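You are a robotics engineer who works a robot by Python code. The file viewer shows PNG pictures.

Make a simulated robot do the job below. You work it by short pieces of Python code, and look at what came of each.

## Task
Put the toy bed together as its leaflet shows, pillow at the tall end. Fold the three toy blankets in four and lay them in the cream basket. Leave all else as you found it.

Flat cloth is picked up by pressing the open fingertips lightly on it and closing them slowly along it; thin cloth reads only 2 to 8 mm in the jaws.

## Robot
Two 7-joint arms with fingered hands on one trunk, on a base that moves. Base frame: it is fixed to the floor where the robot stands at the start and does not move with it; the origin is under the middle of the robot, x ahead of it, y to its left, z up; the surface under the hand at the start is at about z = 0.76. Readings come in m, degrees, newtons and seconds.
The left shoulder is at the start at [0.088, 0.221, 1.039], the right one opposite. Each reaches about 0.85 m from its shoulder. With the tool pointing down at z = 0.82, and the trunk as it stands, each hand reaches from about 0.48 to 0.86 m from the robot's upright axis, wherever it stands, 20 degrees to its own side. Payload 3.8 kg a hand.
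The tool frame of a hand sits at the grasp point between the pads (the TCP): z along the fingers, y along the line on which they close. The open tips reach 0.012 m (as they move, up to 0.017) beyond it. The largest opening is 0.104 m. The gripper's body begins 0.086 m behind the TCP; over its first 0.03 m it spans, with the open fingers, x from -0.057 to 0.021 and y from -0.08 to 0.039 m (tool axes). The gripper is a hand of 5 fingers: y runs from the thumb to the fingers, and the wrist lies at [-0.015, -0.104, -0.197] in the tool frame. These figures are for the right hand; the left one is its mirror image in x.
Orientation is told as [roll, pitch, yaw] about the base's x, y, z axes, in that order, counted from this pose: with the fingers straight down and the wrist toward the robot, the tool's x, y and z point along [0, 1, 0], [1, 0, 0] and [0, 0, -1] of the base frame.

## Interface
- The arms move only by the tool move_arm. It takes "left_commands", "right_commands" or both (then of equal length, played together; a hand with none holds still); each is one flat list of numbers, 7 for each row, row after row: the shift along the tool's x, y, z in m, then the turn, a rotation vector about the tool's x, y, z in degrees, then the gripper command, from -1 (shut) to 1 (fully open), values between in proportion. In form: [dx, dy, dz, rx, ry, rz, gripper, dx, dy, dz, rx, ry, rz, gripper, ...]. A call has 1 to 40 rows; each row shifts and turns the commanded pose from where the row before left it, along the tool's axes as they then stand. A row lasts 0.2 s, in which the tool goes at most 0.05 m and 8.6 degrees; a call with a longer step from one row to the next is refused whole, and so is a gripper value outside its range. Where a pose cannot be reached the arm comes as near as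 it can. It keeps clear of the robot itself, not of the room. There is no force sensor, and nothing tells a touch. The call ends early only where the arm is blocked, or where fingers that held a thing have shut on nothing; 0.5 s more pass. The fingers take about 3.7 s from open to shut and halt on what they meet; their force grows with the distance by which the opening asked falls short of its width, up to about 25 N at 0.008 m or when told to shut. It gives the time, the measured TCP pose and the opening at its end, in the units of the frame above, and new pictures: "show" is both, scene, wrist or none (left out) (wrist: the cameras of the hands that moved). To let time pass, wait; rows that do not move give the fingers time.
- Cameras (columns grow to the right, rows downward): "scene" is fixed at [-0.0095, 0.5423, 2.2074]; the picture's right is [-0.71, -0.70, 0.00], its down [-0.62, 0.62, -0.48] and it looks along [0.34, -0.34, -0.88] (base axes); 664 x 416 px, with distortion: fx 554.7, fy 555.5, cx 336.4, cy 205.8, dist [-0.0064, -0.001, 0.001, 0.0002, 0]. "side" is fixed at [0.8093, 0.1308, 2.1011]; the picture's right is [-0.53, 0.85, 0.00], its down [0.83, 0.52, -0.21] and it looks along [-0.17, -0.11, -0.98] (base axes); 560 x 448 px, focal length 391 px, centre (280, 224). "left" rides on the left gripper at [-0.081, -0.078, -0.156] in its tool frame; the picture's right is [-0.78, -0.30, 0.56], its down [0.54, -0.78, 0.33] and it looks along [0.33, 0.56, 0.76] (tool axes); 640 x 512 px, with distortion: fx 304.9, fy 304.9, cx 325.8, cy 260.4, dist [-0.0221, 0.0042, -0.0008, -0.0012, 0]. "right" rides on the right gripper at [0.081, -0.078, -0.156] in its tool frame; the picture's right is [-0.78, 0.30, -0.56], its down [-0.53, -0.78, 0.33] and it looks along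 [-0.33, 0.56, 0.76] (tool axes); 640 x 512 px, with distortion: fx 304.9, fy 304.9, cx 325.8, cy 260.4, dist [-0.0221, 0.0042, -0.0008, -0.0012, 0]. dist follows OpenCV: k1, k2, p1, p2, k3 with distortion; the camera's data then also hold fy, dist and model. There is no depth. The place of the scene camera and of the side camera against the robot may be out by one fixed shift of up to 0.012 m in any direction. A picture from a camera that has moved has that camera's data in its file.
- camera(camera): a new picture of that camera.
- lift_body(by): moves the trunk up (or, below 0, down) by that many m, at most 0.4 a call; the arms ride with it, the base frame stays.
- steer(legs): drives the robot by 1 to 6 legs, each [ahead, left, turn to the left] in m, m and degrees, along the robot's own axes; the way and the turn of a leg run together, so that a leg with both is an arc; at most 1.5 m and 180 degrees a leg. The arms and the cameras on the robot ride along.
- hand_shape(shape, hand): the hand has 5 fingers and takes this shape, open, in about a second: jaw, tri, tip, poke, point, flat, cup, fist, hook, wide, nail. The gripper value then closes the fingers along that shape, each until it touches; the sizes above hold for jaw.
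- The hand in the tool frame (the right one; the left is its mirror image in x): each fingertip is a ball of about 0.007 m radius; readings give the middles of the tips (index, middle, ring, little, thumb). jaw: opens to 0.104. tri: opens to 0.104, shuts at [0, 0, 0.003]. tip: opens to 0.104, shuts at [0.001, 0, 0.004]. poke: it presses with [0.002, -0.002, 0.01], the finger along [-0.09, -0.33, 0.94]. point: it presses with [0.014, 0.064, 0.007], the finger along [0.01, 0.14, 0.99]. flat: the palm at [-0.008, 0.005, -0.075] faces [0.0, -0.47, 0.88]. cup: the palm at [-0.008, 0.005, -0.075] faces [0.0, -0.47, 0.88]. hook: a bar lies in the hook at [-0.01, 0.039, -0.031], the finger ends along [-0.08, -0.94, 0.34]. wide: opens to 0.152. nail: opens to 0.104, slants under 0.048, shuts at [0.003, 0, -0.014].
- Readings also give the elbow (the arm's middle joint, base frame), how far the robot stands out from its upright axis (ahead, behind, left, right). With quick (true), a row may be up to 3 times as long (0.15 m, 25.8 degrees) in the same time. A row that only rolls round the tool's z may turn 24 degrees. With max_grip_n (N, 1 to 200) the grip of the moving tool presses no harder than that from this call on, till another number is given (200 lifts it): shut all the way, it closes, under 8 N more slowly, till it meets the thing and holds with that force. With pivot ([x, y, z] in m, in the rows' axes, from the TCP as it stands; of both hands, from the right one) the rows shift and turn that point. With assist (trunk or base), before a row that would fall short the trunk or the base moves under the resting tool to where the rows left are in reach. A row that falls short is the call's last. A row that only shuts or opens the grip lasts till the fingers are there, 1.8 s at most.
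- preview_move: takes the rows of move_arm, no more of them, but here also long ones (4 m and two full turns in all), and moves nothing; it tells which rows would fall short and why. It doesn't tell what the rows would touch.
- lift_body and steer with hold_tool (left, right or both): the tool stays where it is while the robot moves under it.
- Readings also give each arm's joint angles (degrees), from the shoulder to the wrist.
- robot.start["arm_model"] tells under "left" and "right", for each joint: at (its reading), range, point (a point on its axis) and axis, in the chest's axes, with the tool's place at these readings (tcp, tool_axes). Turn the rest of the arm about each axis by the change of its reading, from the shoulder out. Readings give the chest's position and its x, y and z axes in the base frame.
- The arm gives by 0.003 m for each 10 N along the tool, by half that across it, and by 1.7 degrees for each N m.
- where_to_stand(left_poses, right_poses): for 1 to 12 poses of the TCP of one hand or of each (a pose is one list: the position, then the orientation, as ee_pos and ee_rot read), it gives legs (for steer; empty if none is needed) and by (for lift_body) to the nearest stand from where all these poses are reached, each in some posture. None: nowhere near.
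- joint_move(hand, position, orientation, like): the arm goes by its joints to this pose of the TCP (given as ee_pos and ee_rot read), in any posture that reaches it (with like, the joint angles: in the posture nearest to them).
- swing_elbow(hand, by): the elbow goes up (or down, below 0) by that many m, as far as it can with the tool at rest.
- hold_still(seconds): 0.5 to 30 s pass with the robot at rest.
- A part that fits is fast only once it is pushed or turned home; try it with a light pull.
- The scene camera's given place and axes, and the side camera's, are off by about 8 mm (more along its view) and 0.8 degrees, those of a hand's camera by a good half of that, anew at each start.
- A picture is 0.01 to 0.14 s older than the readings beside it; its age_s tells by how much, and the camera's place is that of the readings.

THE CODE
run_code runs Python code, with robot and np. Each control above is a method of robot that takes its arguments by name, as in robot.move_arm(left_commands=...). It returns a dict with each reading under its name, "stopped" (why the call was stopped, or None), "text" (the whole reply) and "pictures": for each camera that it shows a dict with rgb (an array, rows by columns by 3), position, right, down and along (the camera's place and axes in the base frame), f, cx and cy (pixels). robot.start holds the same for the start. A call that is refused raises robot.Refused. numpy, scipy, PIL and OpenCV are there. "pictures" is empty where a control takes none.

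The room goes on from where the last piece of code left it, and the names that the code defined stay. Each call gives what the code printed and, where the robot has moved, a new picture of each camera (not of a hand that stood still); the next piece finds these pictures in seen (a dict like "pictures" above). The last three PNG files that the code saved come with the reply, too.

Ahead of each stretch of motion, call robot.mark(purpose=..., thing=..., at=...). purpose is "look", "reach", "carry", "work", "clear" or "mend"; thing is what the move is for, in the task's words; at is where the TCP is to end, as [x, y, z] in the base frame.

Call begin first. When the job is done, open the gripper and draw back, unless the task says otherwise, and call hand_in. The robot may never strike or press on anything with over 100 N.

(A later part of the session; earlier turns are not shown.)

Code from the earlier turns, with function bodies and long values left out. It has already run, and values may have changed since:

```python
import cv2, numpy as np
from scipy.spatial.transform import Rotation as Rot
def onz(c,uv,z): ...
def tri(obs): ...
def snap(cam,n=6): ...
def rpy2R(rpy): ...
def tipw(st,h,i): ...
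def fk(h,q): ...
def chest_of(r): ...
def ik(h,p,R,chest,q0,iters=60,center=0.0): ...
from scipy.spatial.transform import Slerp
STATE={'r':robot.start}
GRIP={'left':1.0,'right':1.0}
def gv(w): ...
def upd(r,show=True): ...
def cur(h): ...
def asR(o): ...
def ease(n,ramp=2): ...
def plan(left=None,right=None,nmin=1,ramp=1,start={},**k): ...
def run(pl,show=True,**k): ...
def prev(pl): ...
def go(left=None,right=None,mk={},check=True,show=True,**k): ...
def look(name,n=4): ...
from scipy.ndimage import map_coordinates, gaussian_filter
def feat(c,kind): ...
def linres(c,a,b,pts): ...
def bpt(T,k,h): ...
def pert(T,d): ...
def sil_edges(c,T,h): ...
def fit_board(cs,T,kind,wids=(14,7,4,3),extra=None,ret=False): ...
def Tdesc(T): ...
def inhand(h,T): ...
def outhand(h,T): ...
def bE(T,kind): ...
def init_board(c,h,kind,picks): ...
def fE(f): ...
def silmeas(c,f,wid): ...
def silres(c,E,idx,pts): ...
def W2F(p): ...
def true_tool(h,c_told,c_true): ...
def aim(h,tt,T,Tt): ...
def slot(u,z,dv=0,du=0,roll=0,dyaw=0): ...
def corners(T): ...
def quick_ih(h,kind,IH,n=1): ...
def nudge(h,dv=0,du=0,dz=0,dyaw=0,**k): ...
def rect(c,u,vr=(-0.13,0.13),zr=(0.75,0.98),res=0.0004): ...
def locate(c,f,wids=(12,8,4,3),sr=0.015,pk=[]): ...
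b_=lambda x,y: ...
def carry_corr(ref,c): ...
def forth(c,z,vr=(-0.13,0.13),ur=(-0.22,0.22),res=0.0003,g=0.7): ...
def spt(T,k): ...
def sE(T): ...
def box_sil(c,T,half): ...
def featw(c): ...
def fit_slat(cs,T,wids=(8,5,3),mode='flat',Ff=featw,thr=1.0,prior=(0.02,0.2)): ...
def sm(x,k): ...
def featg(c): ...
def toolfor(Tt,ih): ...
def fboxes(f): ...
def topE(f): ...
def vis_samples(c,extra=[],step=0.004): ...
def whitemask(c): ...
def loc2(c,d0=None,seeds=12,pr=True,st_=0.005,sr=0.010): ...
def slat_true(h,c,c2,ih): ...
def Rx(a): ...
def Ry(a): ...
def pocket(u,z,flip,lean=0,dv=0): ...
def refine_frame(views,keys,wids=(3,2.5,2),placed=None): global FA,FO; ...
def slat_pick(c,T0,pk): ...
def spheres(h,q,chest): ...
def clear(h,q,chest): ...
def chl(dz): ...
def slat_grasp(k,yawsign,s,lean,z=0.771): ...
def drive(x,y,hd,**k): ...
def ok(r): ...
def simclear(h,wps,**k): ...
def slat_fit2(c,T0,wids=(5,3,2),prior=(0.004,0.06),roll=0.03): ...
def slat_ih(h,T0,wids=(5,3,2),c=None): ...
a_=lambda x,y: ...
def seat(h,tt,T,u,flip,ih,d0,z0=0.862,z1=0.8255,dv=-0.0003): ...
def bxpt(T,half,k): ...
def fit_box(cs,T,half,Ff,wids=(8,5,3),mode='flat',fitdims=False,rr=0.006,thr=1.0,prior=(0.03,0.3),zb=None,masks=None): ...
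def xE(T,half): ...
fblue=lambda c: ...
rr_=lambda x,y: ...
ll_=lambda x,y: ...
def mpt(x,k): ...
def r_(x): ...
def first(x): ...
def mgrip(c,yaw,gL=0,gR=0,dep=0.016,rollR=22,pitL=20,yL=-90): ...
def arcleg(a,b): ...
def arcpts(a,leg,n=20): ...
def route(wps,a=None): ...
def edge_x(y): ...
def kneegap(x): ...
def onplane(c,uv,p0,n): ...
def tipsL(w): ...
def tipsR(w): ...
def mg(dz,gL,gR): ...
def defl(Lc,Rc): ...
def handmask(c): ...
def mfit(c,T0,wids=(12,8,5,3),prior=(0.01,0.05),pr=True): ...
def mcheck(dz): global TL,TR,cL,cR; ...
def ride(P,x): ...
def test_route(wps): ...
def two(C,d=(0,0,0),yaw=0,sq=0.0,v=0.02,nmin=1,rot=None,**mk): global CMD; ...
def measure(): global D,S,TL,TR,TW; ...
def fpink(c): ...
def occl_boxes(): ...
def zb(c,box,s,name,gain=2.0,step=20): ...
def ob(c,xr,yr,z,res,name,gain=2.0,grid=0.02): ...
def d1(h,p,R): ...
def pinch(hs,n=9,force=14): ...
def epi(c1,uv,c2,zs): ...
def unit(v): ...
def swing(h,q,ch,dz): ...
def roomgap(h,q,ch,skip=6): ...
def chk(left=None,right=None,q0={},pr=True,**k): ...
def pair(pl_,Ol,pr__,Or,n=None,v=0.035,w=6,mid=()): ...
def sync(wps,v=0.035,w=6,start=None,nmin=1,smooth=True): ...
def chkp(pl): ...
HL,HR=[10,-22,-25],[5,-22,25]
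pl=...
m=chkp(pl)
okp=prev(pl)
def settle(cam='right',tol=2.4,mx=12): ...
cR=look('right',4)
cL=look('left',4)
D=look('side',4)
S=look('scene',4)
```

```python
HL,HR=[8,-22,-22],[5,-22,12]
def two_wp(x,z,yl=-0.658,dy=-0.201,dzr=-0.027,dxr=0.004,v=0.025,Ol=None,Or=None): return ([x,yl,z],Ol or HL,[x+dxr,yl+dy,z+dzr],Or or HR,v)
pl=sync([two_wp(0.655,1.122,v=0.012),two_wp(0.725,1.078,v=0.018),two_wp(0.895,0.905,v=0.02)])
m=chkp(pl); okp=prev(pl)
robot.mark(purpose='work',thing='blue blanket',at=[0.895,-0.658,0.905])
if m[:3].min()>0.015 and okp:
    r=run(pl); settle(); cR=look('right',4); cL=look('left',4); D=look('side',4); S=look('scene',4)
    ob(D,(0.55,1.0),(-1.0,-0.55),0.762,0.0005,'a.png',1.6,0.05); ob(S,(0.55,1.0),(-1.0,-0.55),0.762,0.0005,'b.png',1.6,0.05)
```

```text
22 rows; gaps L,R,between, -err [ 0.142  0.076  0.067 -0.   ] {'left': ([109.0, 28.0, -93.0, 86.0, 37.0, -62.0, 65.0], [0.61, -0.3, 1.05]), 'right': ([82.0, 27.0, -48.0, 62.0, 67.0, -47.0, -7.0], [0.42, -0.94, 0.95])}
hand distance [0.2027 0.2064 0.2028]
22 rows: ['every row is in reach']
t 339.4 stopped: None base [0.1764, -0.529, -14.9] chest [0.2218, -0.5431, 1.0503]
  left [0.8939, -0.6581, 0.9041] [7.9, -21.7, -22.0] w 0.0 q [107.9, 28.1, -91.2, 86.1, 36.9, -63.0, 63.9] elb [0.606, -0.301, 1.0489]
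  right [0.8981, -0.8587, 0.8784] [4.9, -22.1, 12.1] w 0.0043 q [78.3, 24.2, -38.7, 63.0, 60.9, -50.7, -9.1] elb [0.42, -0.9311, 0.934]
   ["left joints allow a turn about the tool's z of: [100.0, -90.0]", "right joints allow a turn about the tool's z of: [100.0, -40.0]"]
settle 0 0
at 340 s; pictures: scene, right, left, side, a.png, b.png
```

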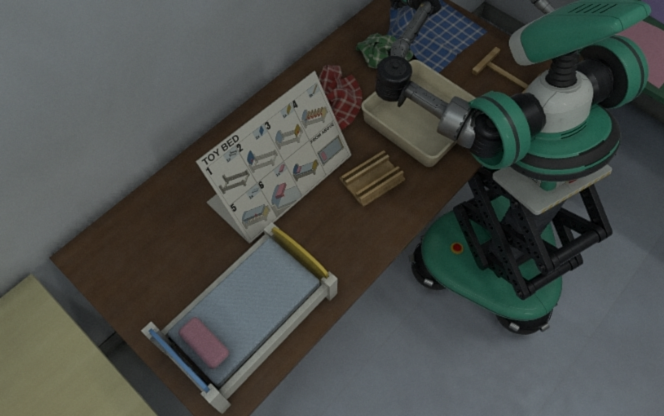

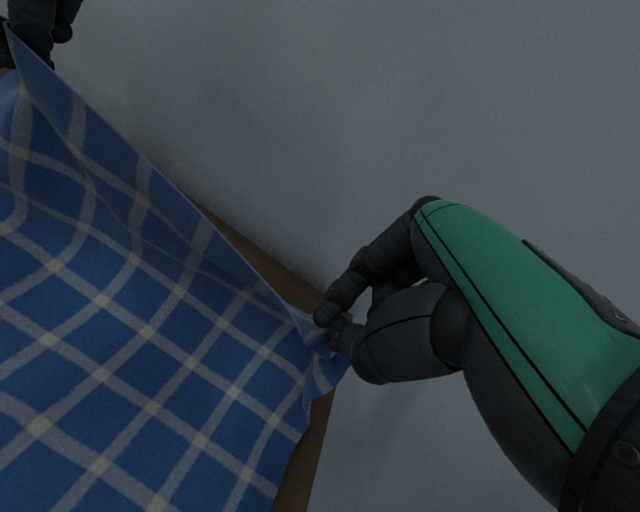

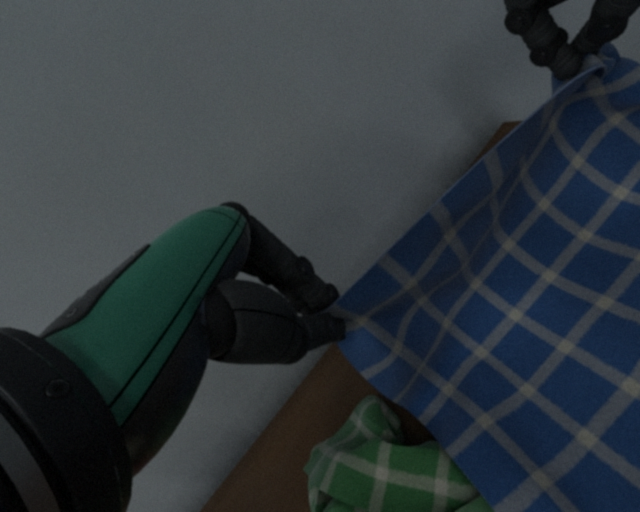

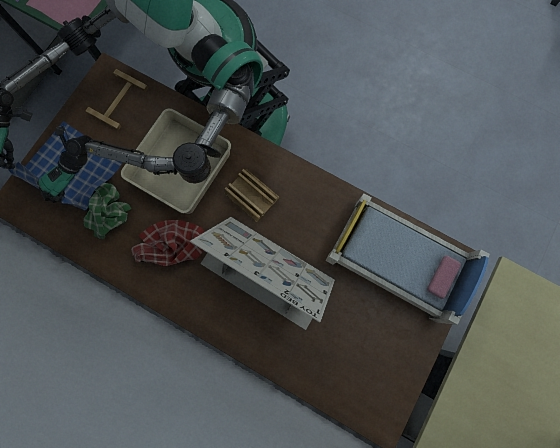

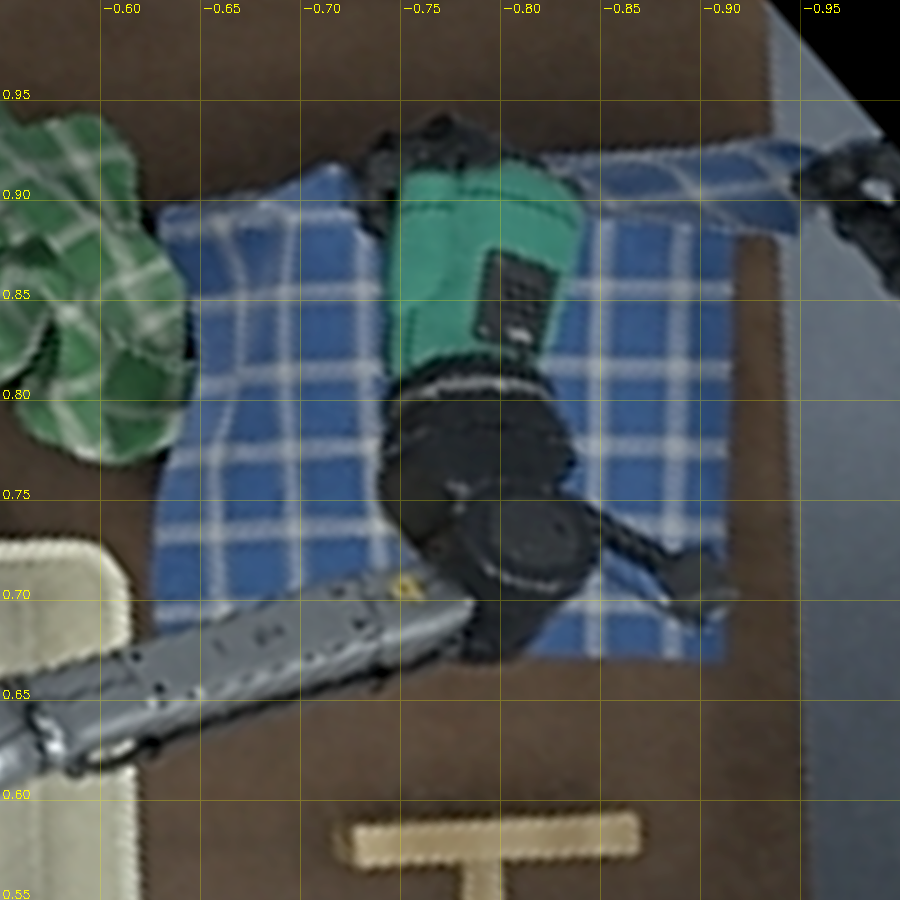

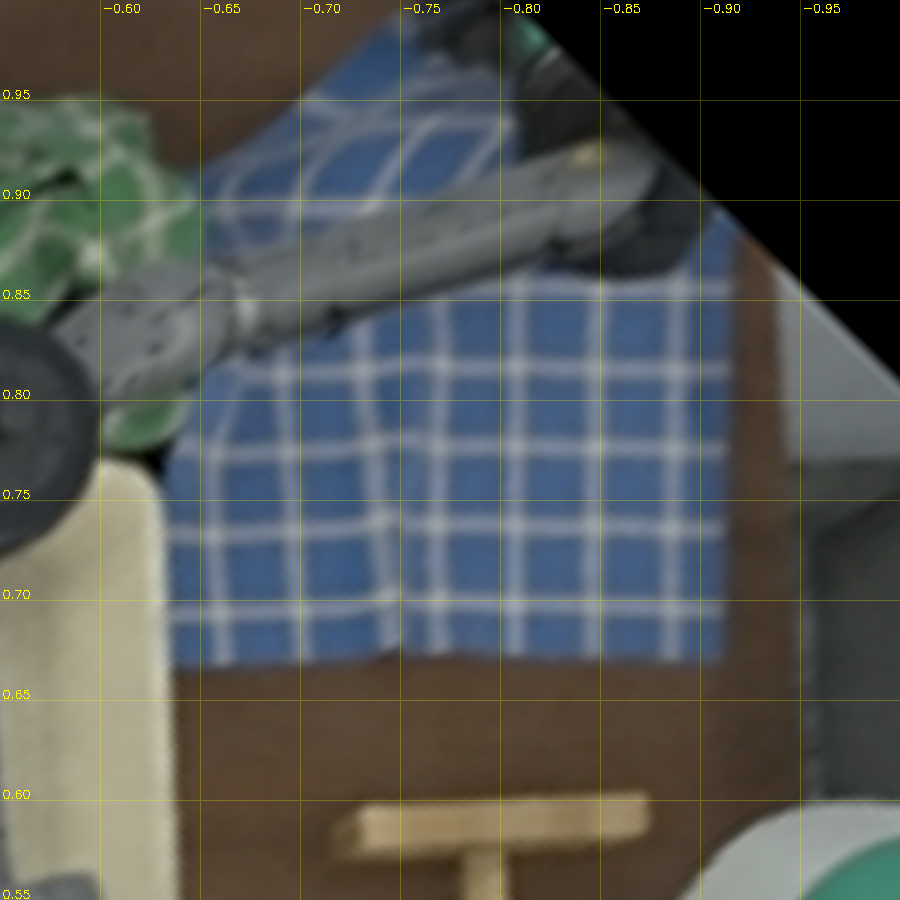

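```python
FL,FR=[6,-25,-4],[20,-24,14]
pl=sync([([0.79,-0.656,0.895],[7,-23,-12],[0.805,-0.857,0.872],[12,-23,13],0.02),([0.715,-0.654,0.835],FL,[0.738,-0.854,0.825],FR,0.018),([0.688,-0.653,0.795],FL,[0.714,-0.853,0.792],FR,0.012)])
m=chkp(pl); okp=prev(pl)
robot.mark(purpose='work',thing='blue blanket',at=[0.688,-0.653,0.795])
if m[:3].min()>0.01 and okp:
    r=run(pl); settle(); cR=look('right',4); cL=look('left',4); D=look('side',4); S=look('scene',4)
    ob(D,(0.55,1.0),(-1.0,-0.55),0.765,0.0005,'a.png',1.6,0.05); zb(cL,(200,60,640,512),2,'b.png'); zb(cR,(0,0,440,512),2,'c.png')
```

```text
16 rows; gaps L,R,between, -err [ 0.046  0.001  0.067 -0.   ] {'left': ([104.0, 19.0, -107.0, 116.0, 24.0, -104.0, 109.0], [0.61, -0.35, 1.02]), 'right': ([38.0, 49.0, -23.0, 101.0, 84.0, -44.0, -13.0], [0.25, -1.0, 0.87])}
hand distance [0.2016 0.2029 0.2017]
16 rows: ['every row is in reach']
at 340 s; pictures: scene, side
```

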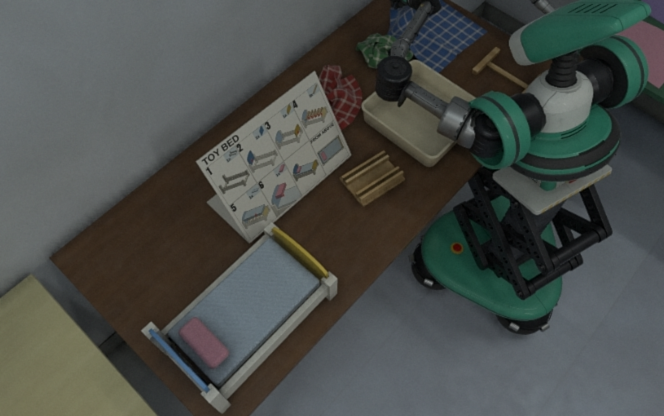

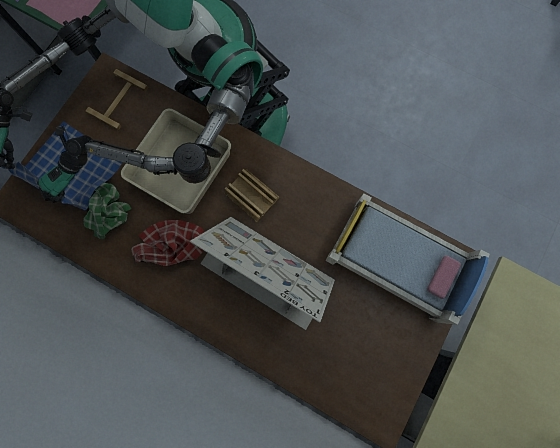

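```python
CMD={h:cur(h) for h in('left','right')}
r=ok(upd(robot.swing_elbow(hand='right',by=0.09)))
pl=sync([([0.79,-0.656,0.895],[7,-23,-12],[0.805,-0.857,0.872],[12,-23,13],0.02),([0.715,-0.654,0.835],FL,[0.738,-0.854,0.825],FR,0.018),([0.688,-0.653,0.795],FL,[0.714,-0.853,0.792],FR,0.012)])
m=chkp(pl); okp=prev(pl)
if m[:3].min()>0.01 and okp:
    r=run(pl); settle(); cR=look('right',4); cL=look('left',4); D=look('side',4); S=look('scene',4)
    ob(D,(0.55,1.0),(-1.0,-0.55),0.765,0.0005,'a.png',1.6,0.05); zb(cL,(200,60,640,512),2,'b.png'); zb(cR,(0,0,440,512),2,'c.png')
```

```text
t 341.5 stopped: None base [0.1763, -0.529, -14.9] chest [0.2211, -0.5429, 1.0525]
  left [0.8938, -0.6582, 0.9038] [7.9, -21.7, -22.0] w 0.0 q [107.6, 28.0, -91.4, 85.9, 36.7, -62.8, 64.1] elb [0.6058, -0.3009, 1.05]
  right [0.8983, -0.8588, 0.878] [5.0, -22.0, 12.1] w 0.0043 q [102.2, 34.7, -87.7, 62.4, 94.2, -30.0, -2.6] elb [0.4122, -0.9692, 1.028]
16 rows; gaps L,R,between, -err [ 0.046  0.05   0.067 -0.   ] {'left': ([103.0, 19.0, -107.0, 116.0, 24.0, -104.0, 109.0], [0.61, -0.34, 1.02]), 'right': ([72.0, 67.0, -70.0, 101.0, 110.0, -22.0, -19.0], [0.25, -1.05, 0.97])}
hand distance [0.2016 0.2029 0.2017]
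16 rows: ['every row is in reach']
t 345.7 stopped: None base [0.1764, -0.529, -14.9] chest [0.2214, -0.5429, 1.0512]
  left [0.6878, -0.6527, 0.7953] [5.8, -24.9, -4.1] w 0.0 q [96.9, 21.1, -101.6, 116.3, 18.4, -105.5, 103.9] elb [0.6051, -0.335, 0.9921]
  right [0.714, -0.8529, 0.7917] [19.9, -23.9, 13.8] w 0.0043 q [80.4, 67.6, -80.2, 101.2, 114.4, -18.8, -20.3] elb [0.2579, -1.0491, 0.9859]
   ["left joints allow a turn about the tool's z of: [270.0, -60.0]", "right joints allow a turn about the tool's z of: [0.0, -150.0]"]
settle 0 0
at 346 s; pictures: scene, right, left, side, a.png, b.png, c.png
```

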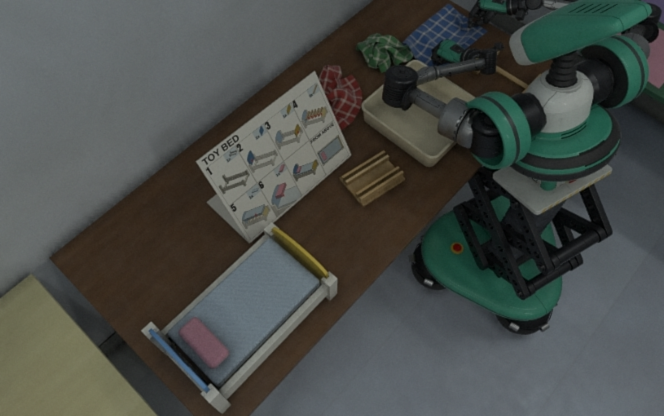

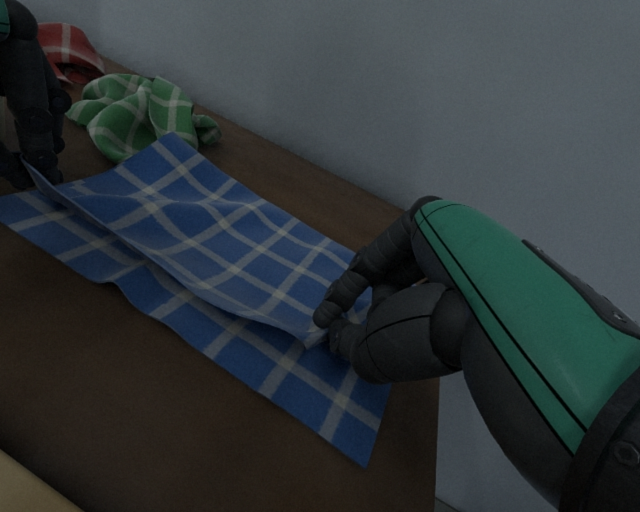

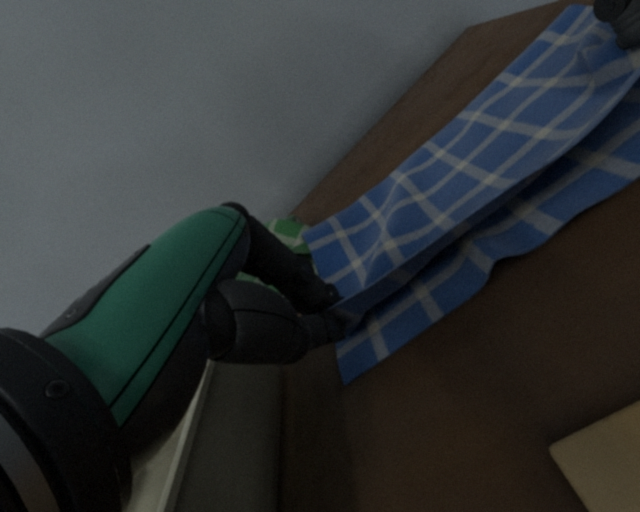

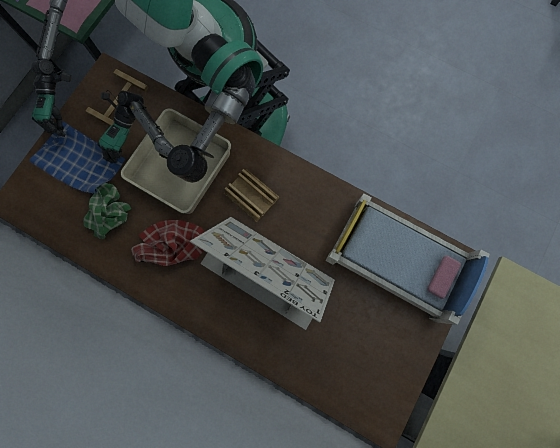

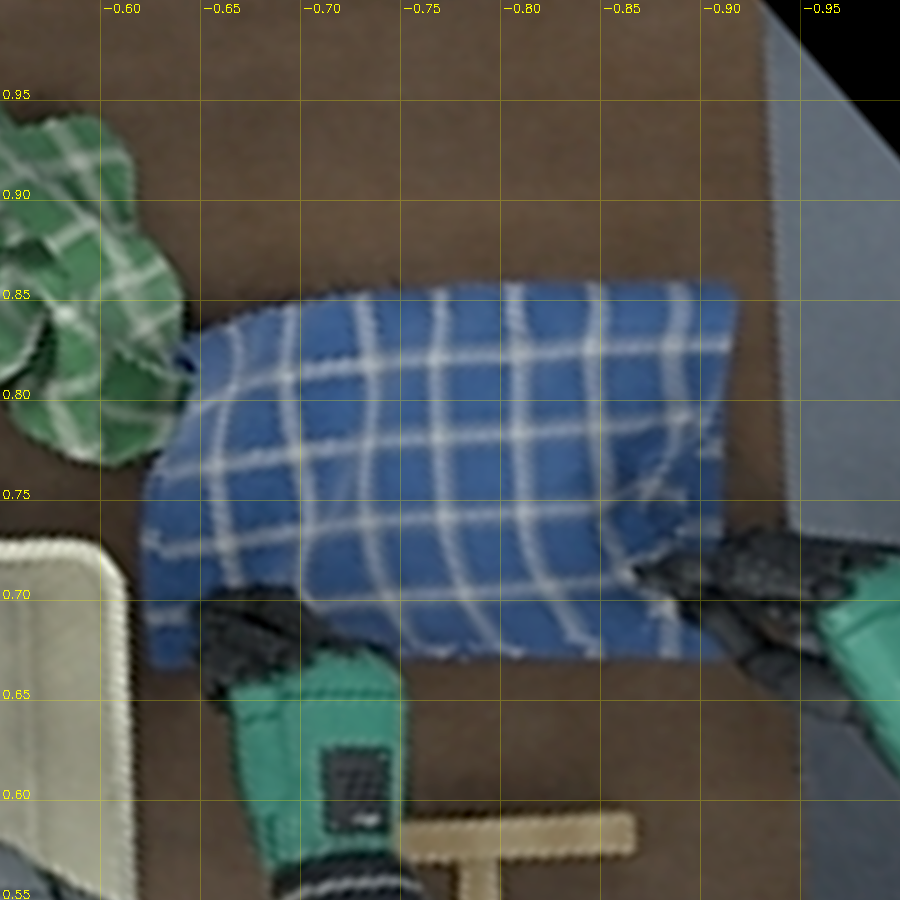

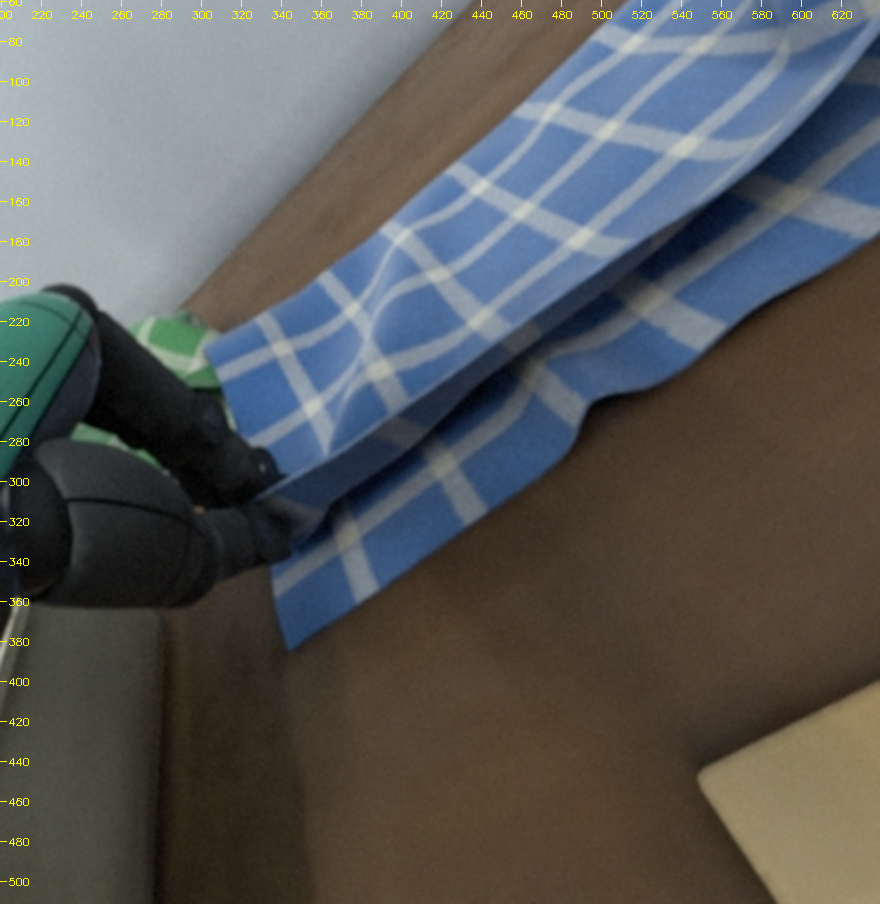

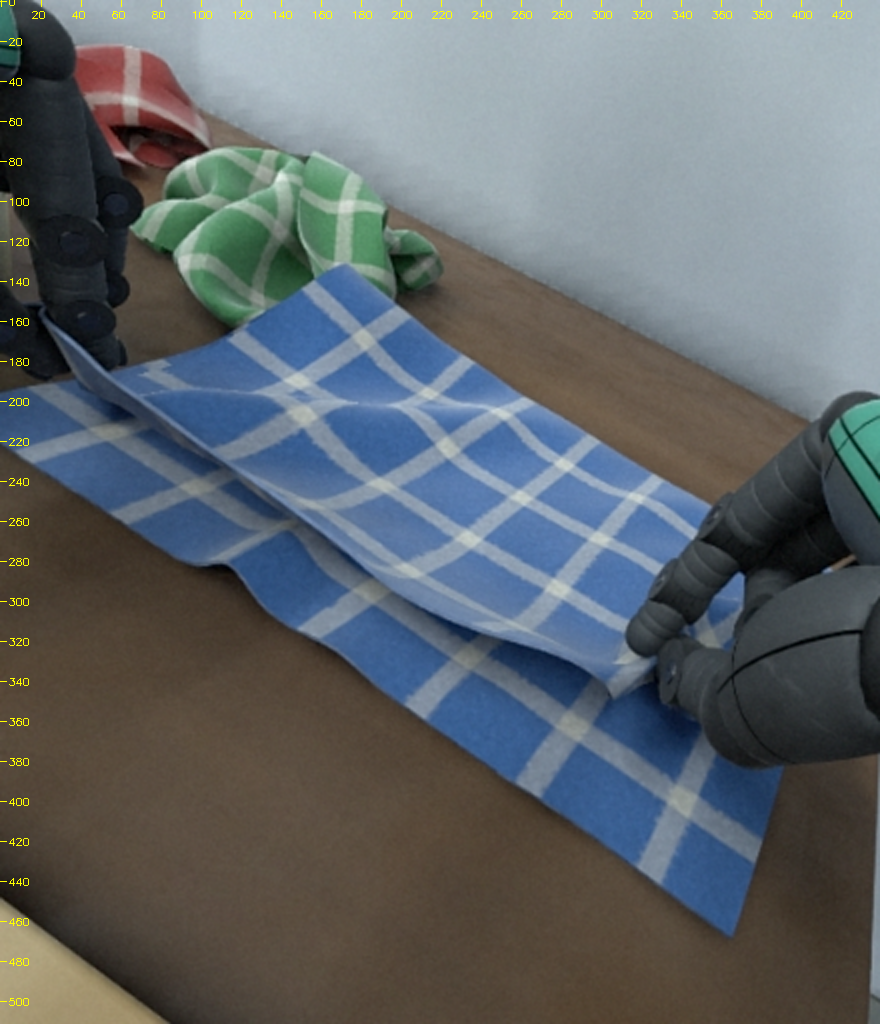

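```python
robot.mark(purpose='clear',thing='blue blanket',at=[0.64,-0.655,0.86])
pL_,RL_=cur('left'); pR_,RR_=cur('right')
r=ok(go(left=[(pL_+[0,0,-0.004],RL_,gv(0.03))],right=[(pR_+[-0.003,-0.002,0],RR_,gv(0.035))],nmin=6,check=False,show=False))
pl=sync([(pL_+[-0.025,0,0.008],RL_,pR_+[-0.02,-0.02,0.018],RR_,0.012),([0.64,-0.655,0.87],[3,-15,-15],[0.66,-0.895,0.87],[10,-15,25],0.03)])
m=chkp(pl); r=ok(run(pl)); settle(); cR=look('right',4); cL=look('left',4); D=look('side',4); S=look('scene',4)
ob(D,(0.6,0.95),(-0.97,-0.57),0.765,0.0004,'a.png',1.6,0.05); ob(cR,(0.6,0.95),(-0.97,-0.57),0.768,0.0004,'b.png',2,0.05); ob(cL,(0.6,0.95),(-0.97,-0.57),0.768,0.0004,'c.png',2,0.05);
```

```text
7 rows; gaps L,R,between, -err [ 0.043  0.05   0.081 -0.   ] {'left': ([113.0, 28.0, -97.0, 128.0, 42.0, -96.0, 100.0], [0.6, -0.3, 1.07]), 'right': ([85.0, 76.0, -68.0, 107.0, 109.0, -44.0, -18.0], [0.22, -1.06, 1.02])}
hand distance [0.2027 0.2408 0.2408]
t 349.9 stopped: None base [0.1764, -0.529, -14.9] chest [0.2218, -0.5428, 1.0507]
  left [0.6394, -0.6552, 0.87] [3.3, -15.2, -15.3] w 0.0299 q [102.8, 27.8, -88.8, 128.3, 36.0, -101.5, 93.1] elb [0.606, -0.302, 1.0261]
  right [0.66, -0.896, 0.8707] [10.0, -15.2, 24.9] w 0.0356 q [93.1, 77.3, -77.7, 107.2, 111.6, -42.1, -18.9] elb [0.219, -1.0589, 1.0259]
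   ["left joints allow a turn about the tool's z of: [260.0, -70.0]", "right joints allow a turn about the tool's z of: [180.0, -160.0]"]
settle 1 0
at 350 s; pictures: scene, right, left, side, a.png, b.png, c.png
```

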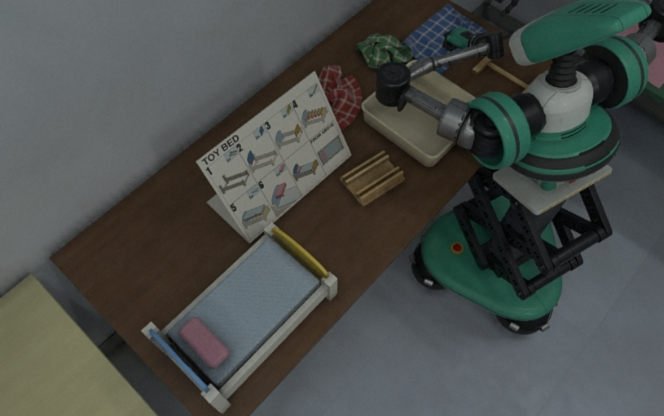

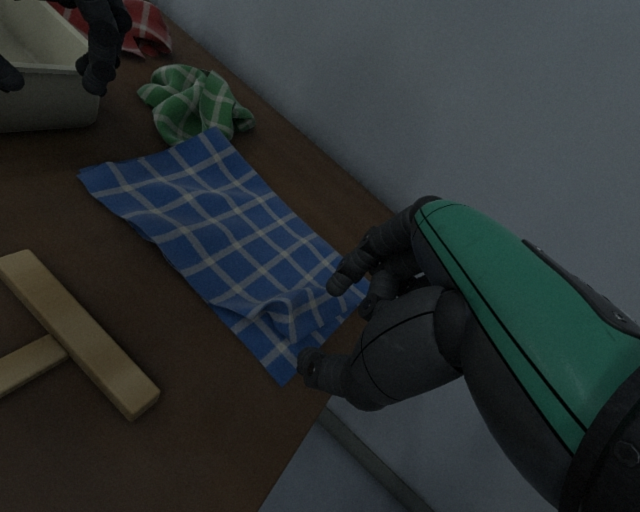

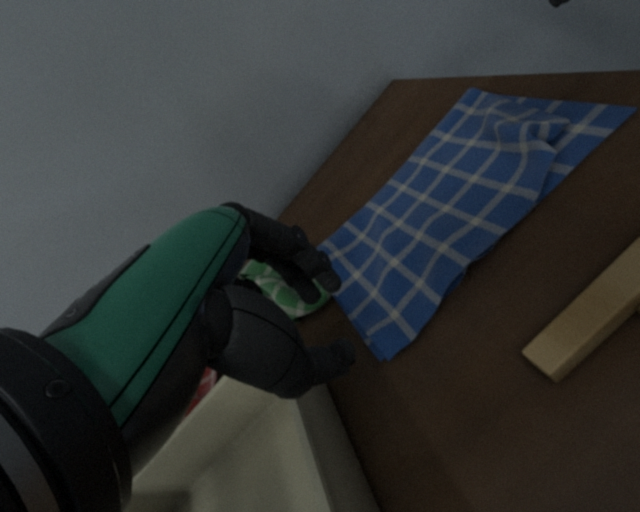

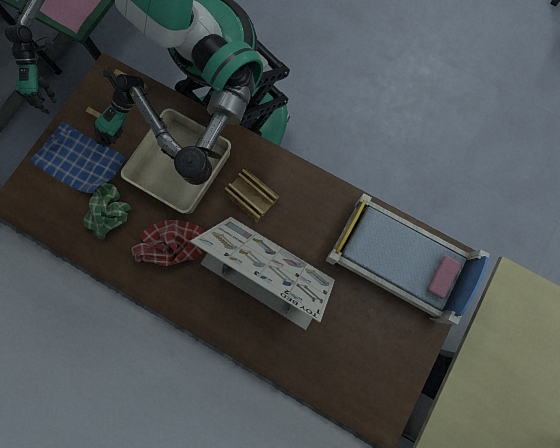

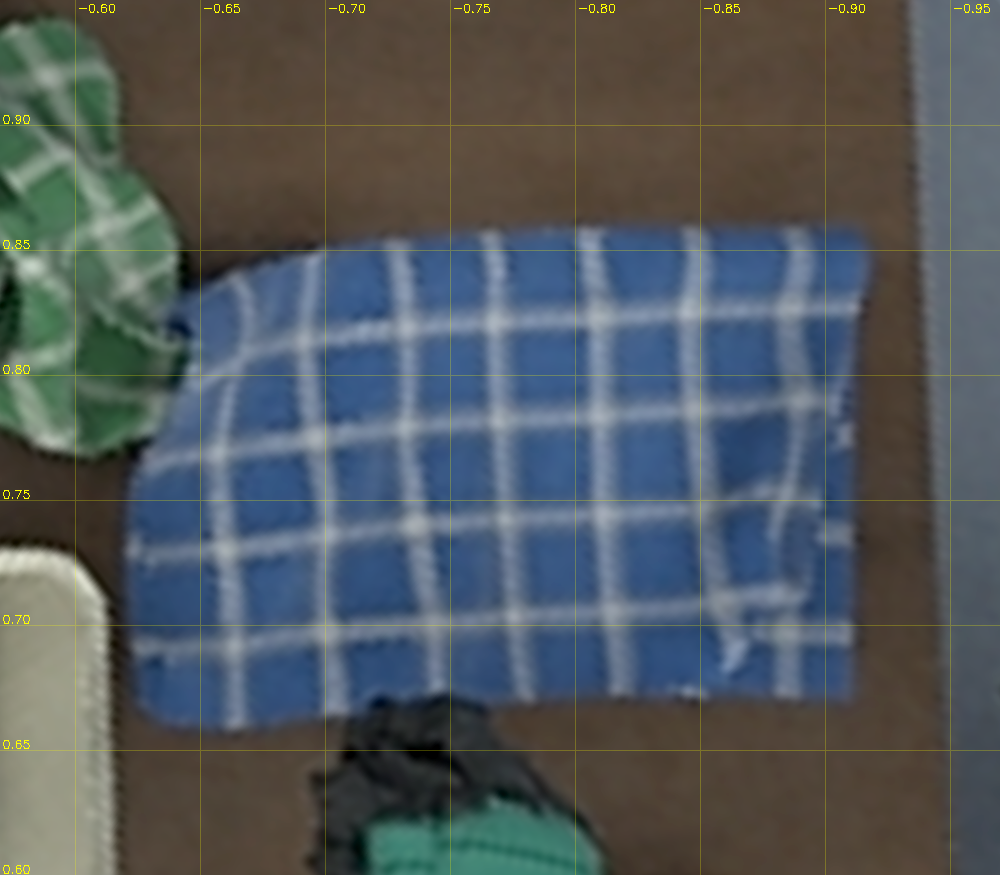

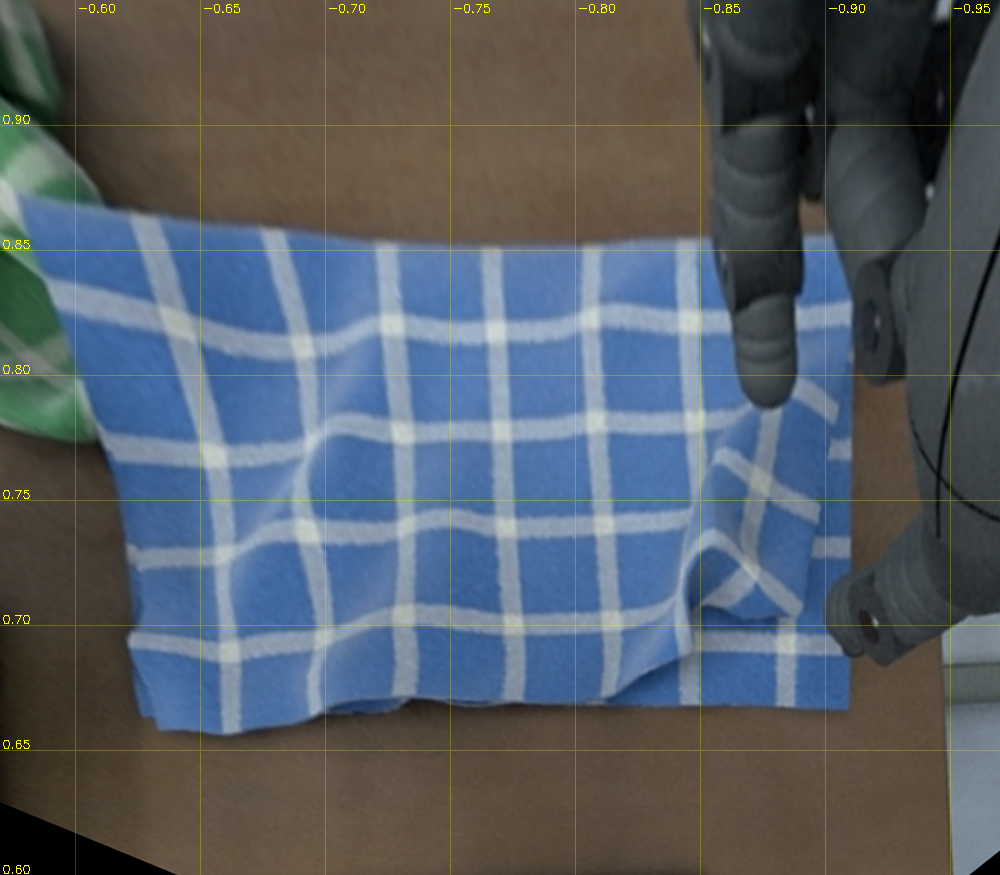

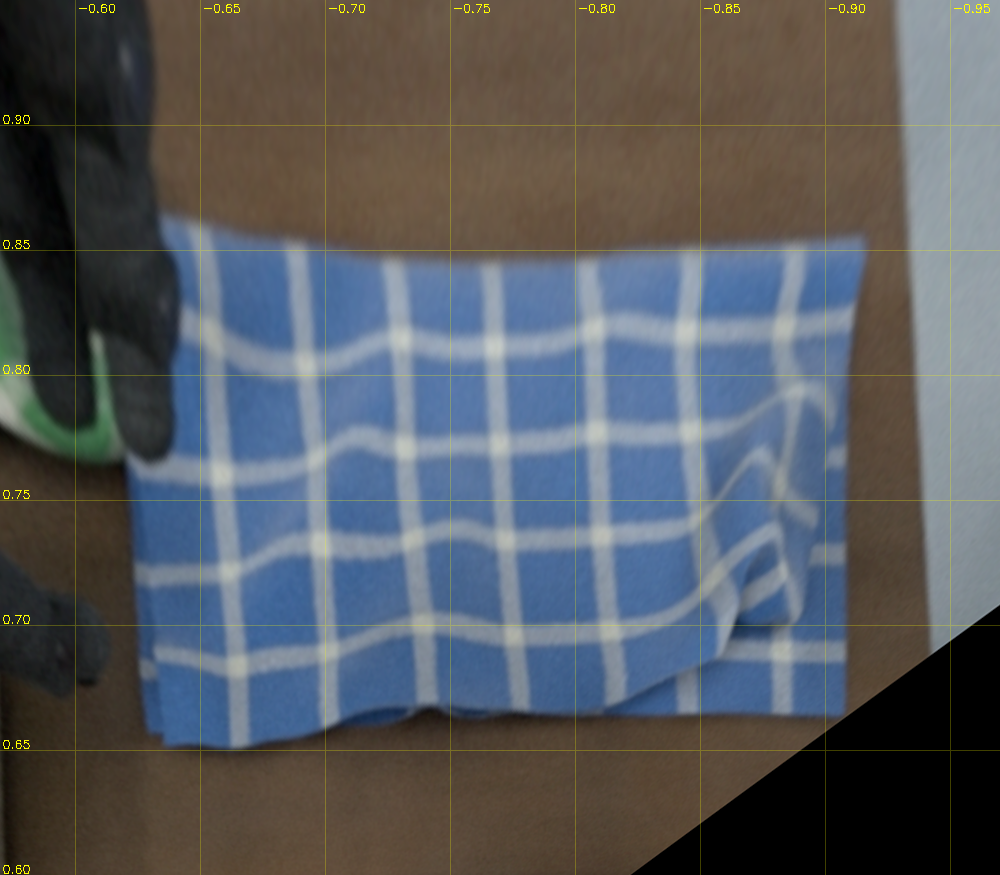

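```python
ob(D,(0.72,0.98),(-0.72,-0.40),0.775,0.0003,'a.png',1.7,0.02); zb(cR,(110,40,290,190),5.5,'b.png'); zb(S,(345,20,425,85),12,'c.png',1.7,10)
print(tri([(cR,(212,127.5)),(cL,(317,247))]))
print('A',onz(cR,(77,176),0.767),onz(cL,(379,361),0.766),'B',onz(cR,(81,181),0.769),onz(cL,(387,361),0.768))
```

```text
(array([ 0.78785413, -0.65086016,  0.8185246 ]), [[-1.8, 2.9], [-2.8, -2.0]])
A [ 0.65890258 -0.63394634  0.767     ] [ 0.65934195 -0.62782152  0.766     ] B [ 0.65751481 -0.64328605  0.769     ] [ 0.65255934 -0.63477966  0.768     ]
at 350 s; pictures: a.png, b.png, c.png
```

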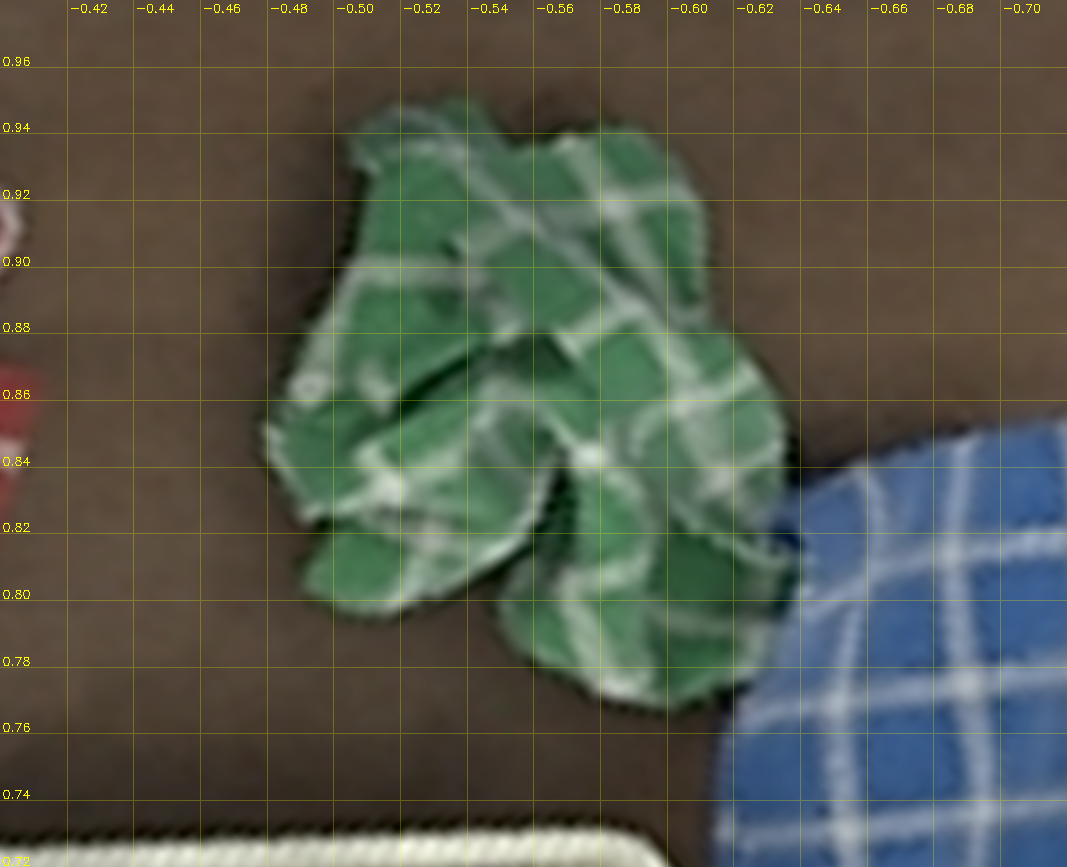

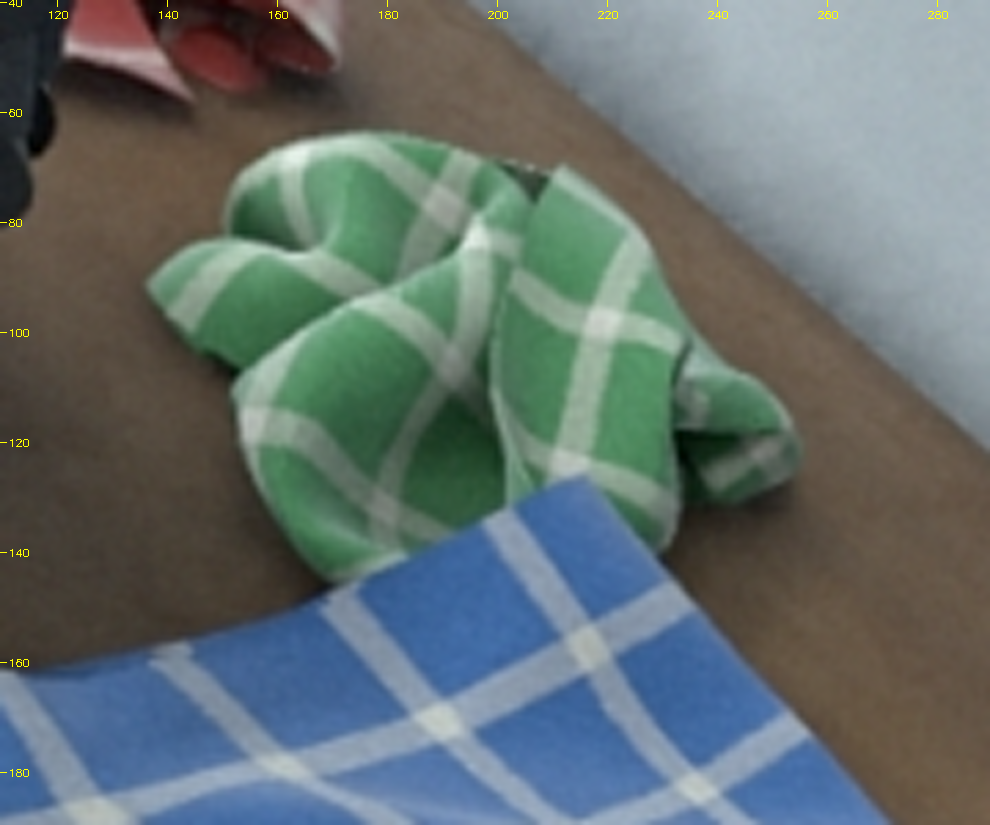

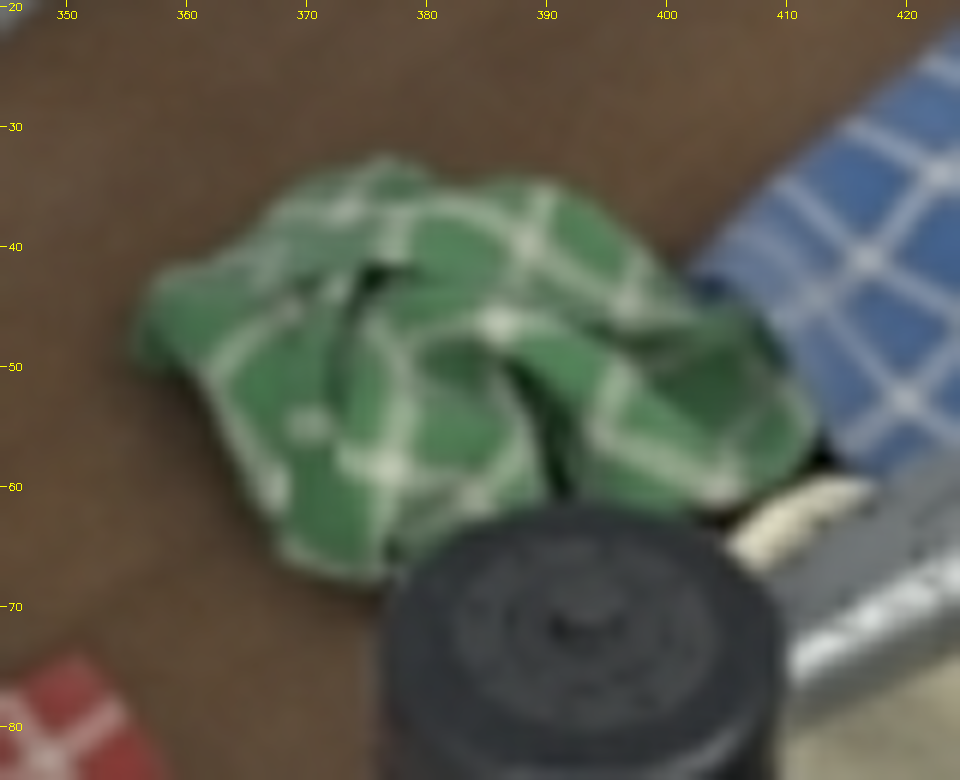

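```python
ON=[0,0,-72]; pN=np.array([0.683,-0.655,0.795])
wl=[([0.70,-0.60,0.93],[0,-8,-50],gv(0.046)),([0.80,-0.57,0.93],[0,-5,-80],None)]
wr=[([0.66,-0.82,0.88],[0,-5,-25],gv(0.046)),([0.678,-0.68,0.84],[0,0,-65],None),(pN,ON,None,0.02)]
m,Q=chk(left=wl,right=wr+[(pN-[0,0,0.026],ON,None)])
robot.mark(purpose='reach',thing='blue blanket',at=[0.683,-0.655,0.769])
if m[:3].min()>0.015 and prev(plan(wl,wr)):
    r=ok(upd(robot.hand_shape(shape='tri',hand='right'),False)); GRIP['right']=1.0
    r=ok(go(left=wl,right=wr)); print(r['right_fingertips'])
    cR=look('right',4); cL=look('left',4); ob(cR,(0.62,0.78),(-0.74,-0.56),0.767,0.0002,'a.png',2,0.02)
    print([tipw(r,'right',i).round(4) for i in(0,1,4)])
```

```text
17 rows; gaps L,R,between, -err [ 0.12   0.05  -0.017 -0.   ] {'left': ([103.0, 46.0, -74.0, 85.0, 106.0, -67.0, -28.0], [0.58, -0.21, 1.04]), 'right': ([115.0, 3.0, -112.0, 88.0, 77.0, -98.0, 141.0], [0.49, -0.83, 1.08])}
at 350 s; pictures: none, as the robot has not moved
```

```python
ON=[0,0,-68]
wl=[([0.72,-0.57,0.94],[0,-8,-50],gv(0.046)),([0.85,-0.52,0.94],[0,-5,-85],None)]
m,Q=chk(left=wl,right=wr[:2]+[(pN,ON,None,0.02)])
chk(left=[([0.85,-0.52,0.94],[0,-5,-85],None)],right=[(pN-[0,0,0.026],ON,None)],q0=Q,start={'left':(np.array([0.85,-0.52,0.94]),rpy2R([0,-5,-85])),'right':(pN,rpy2R(ON))})
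wr=wr[:2]+[(pN,ON,None,0.02)]
if m[:3].min()>0.015 and prev(plan(wl,wr)):
    r=ok(upd(robot.hand_shape(shape='tri',hand='right'),False)); GRIP['right']=1.0
    r=ok(go(left=wl,right=wr)); print(r['right_fingertips'])
    cR=look('right',4); cL=look('left',4); ob(cR,(0.62,0.78),(-0.74,-0.56),0.767,0.0002,'a.png',2,0.02)
    print([tipw(r,'right',i).round(4) for i in(0,1,4)])
```

```text
17 rows; gaps L,R,between, -err [ 0.106  0.076  0.049 -0.   ] {'left': ([104.0, 43.0, -71.0, 67.0, 112.0, -76.0, -46.0], [0.59, -0.23, 1.04]), 'right': ([118.0, 6.0, -110.0, 91.0, 76.0, -99.0, 137.0], [0.48, -0.84, 1.09])}
2 rows; gaps L,R,between, -err [ 0.105  0.05   0.08  -0.   ] {'left': ([103.0, 43.0, -69.0, 67.0, 110.0, -77.0, -46.0], [0.59, -0.23, 1.04]), 'right': ([116.0, 4.0, -113.0, 90.0, 76.0, -96.0, 139.0], [0.48, -0.84, 1.08])}
17 rows: ['every row is in reach']
17 rows: ['every row is in reach']
t 354.8 stopped: None base [0.1764, -0.529, -14.9] chest [0.2213, -0.5425, 1.0516]
  left [0.8495, -0.5187, 0.9395] [-0.1, -5.3, -84.6] w 0.045 q [102.9, 43.3, -69.8, 67.8, 111.3, -76.3, -46.1] elb [0.5849, -0.2251, 1.04]
  right [0.6812, -0.6548, 0.7942] [-0.3, -0.1, -67.5] w 0.045 q [108.6, 7.9, -100.9, 91.7, 66.9, -106.4, 134.5] elb [0.482, -0.8521, 1.0509]
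   ["left joints allow a turn about the tool's z of: [40.0, -190.0]", "right joints allow a turn about the tool's z of: [50.0, -280.0]"]
[[0.009, 0.0309, 0.0038], [-0.0089, 0.0306, 0.004], [-0.0255, -0.0071, -0.0549], [-0.037, -0.0084, -0.0627], [0.0002, -0.0312, 0.0024]]
[array([ 0.7013, -0.6799,  0.7904]), array([ 0.6847, -0.6865,  0.7903]), array([ 0.6694, -0.6259,  0.7917])]
at 355 s; pictures: scene, right, left, side, a.png
```

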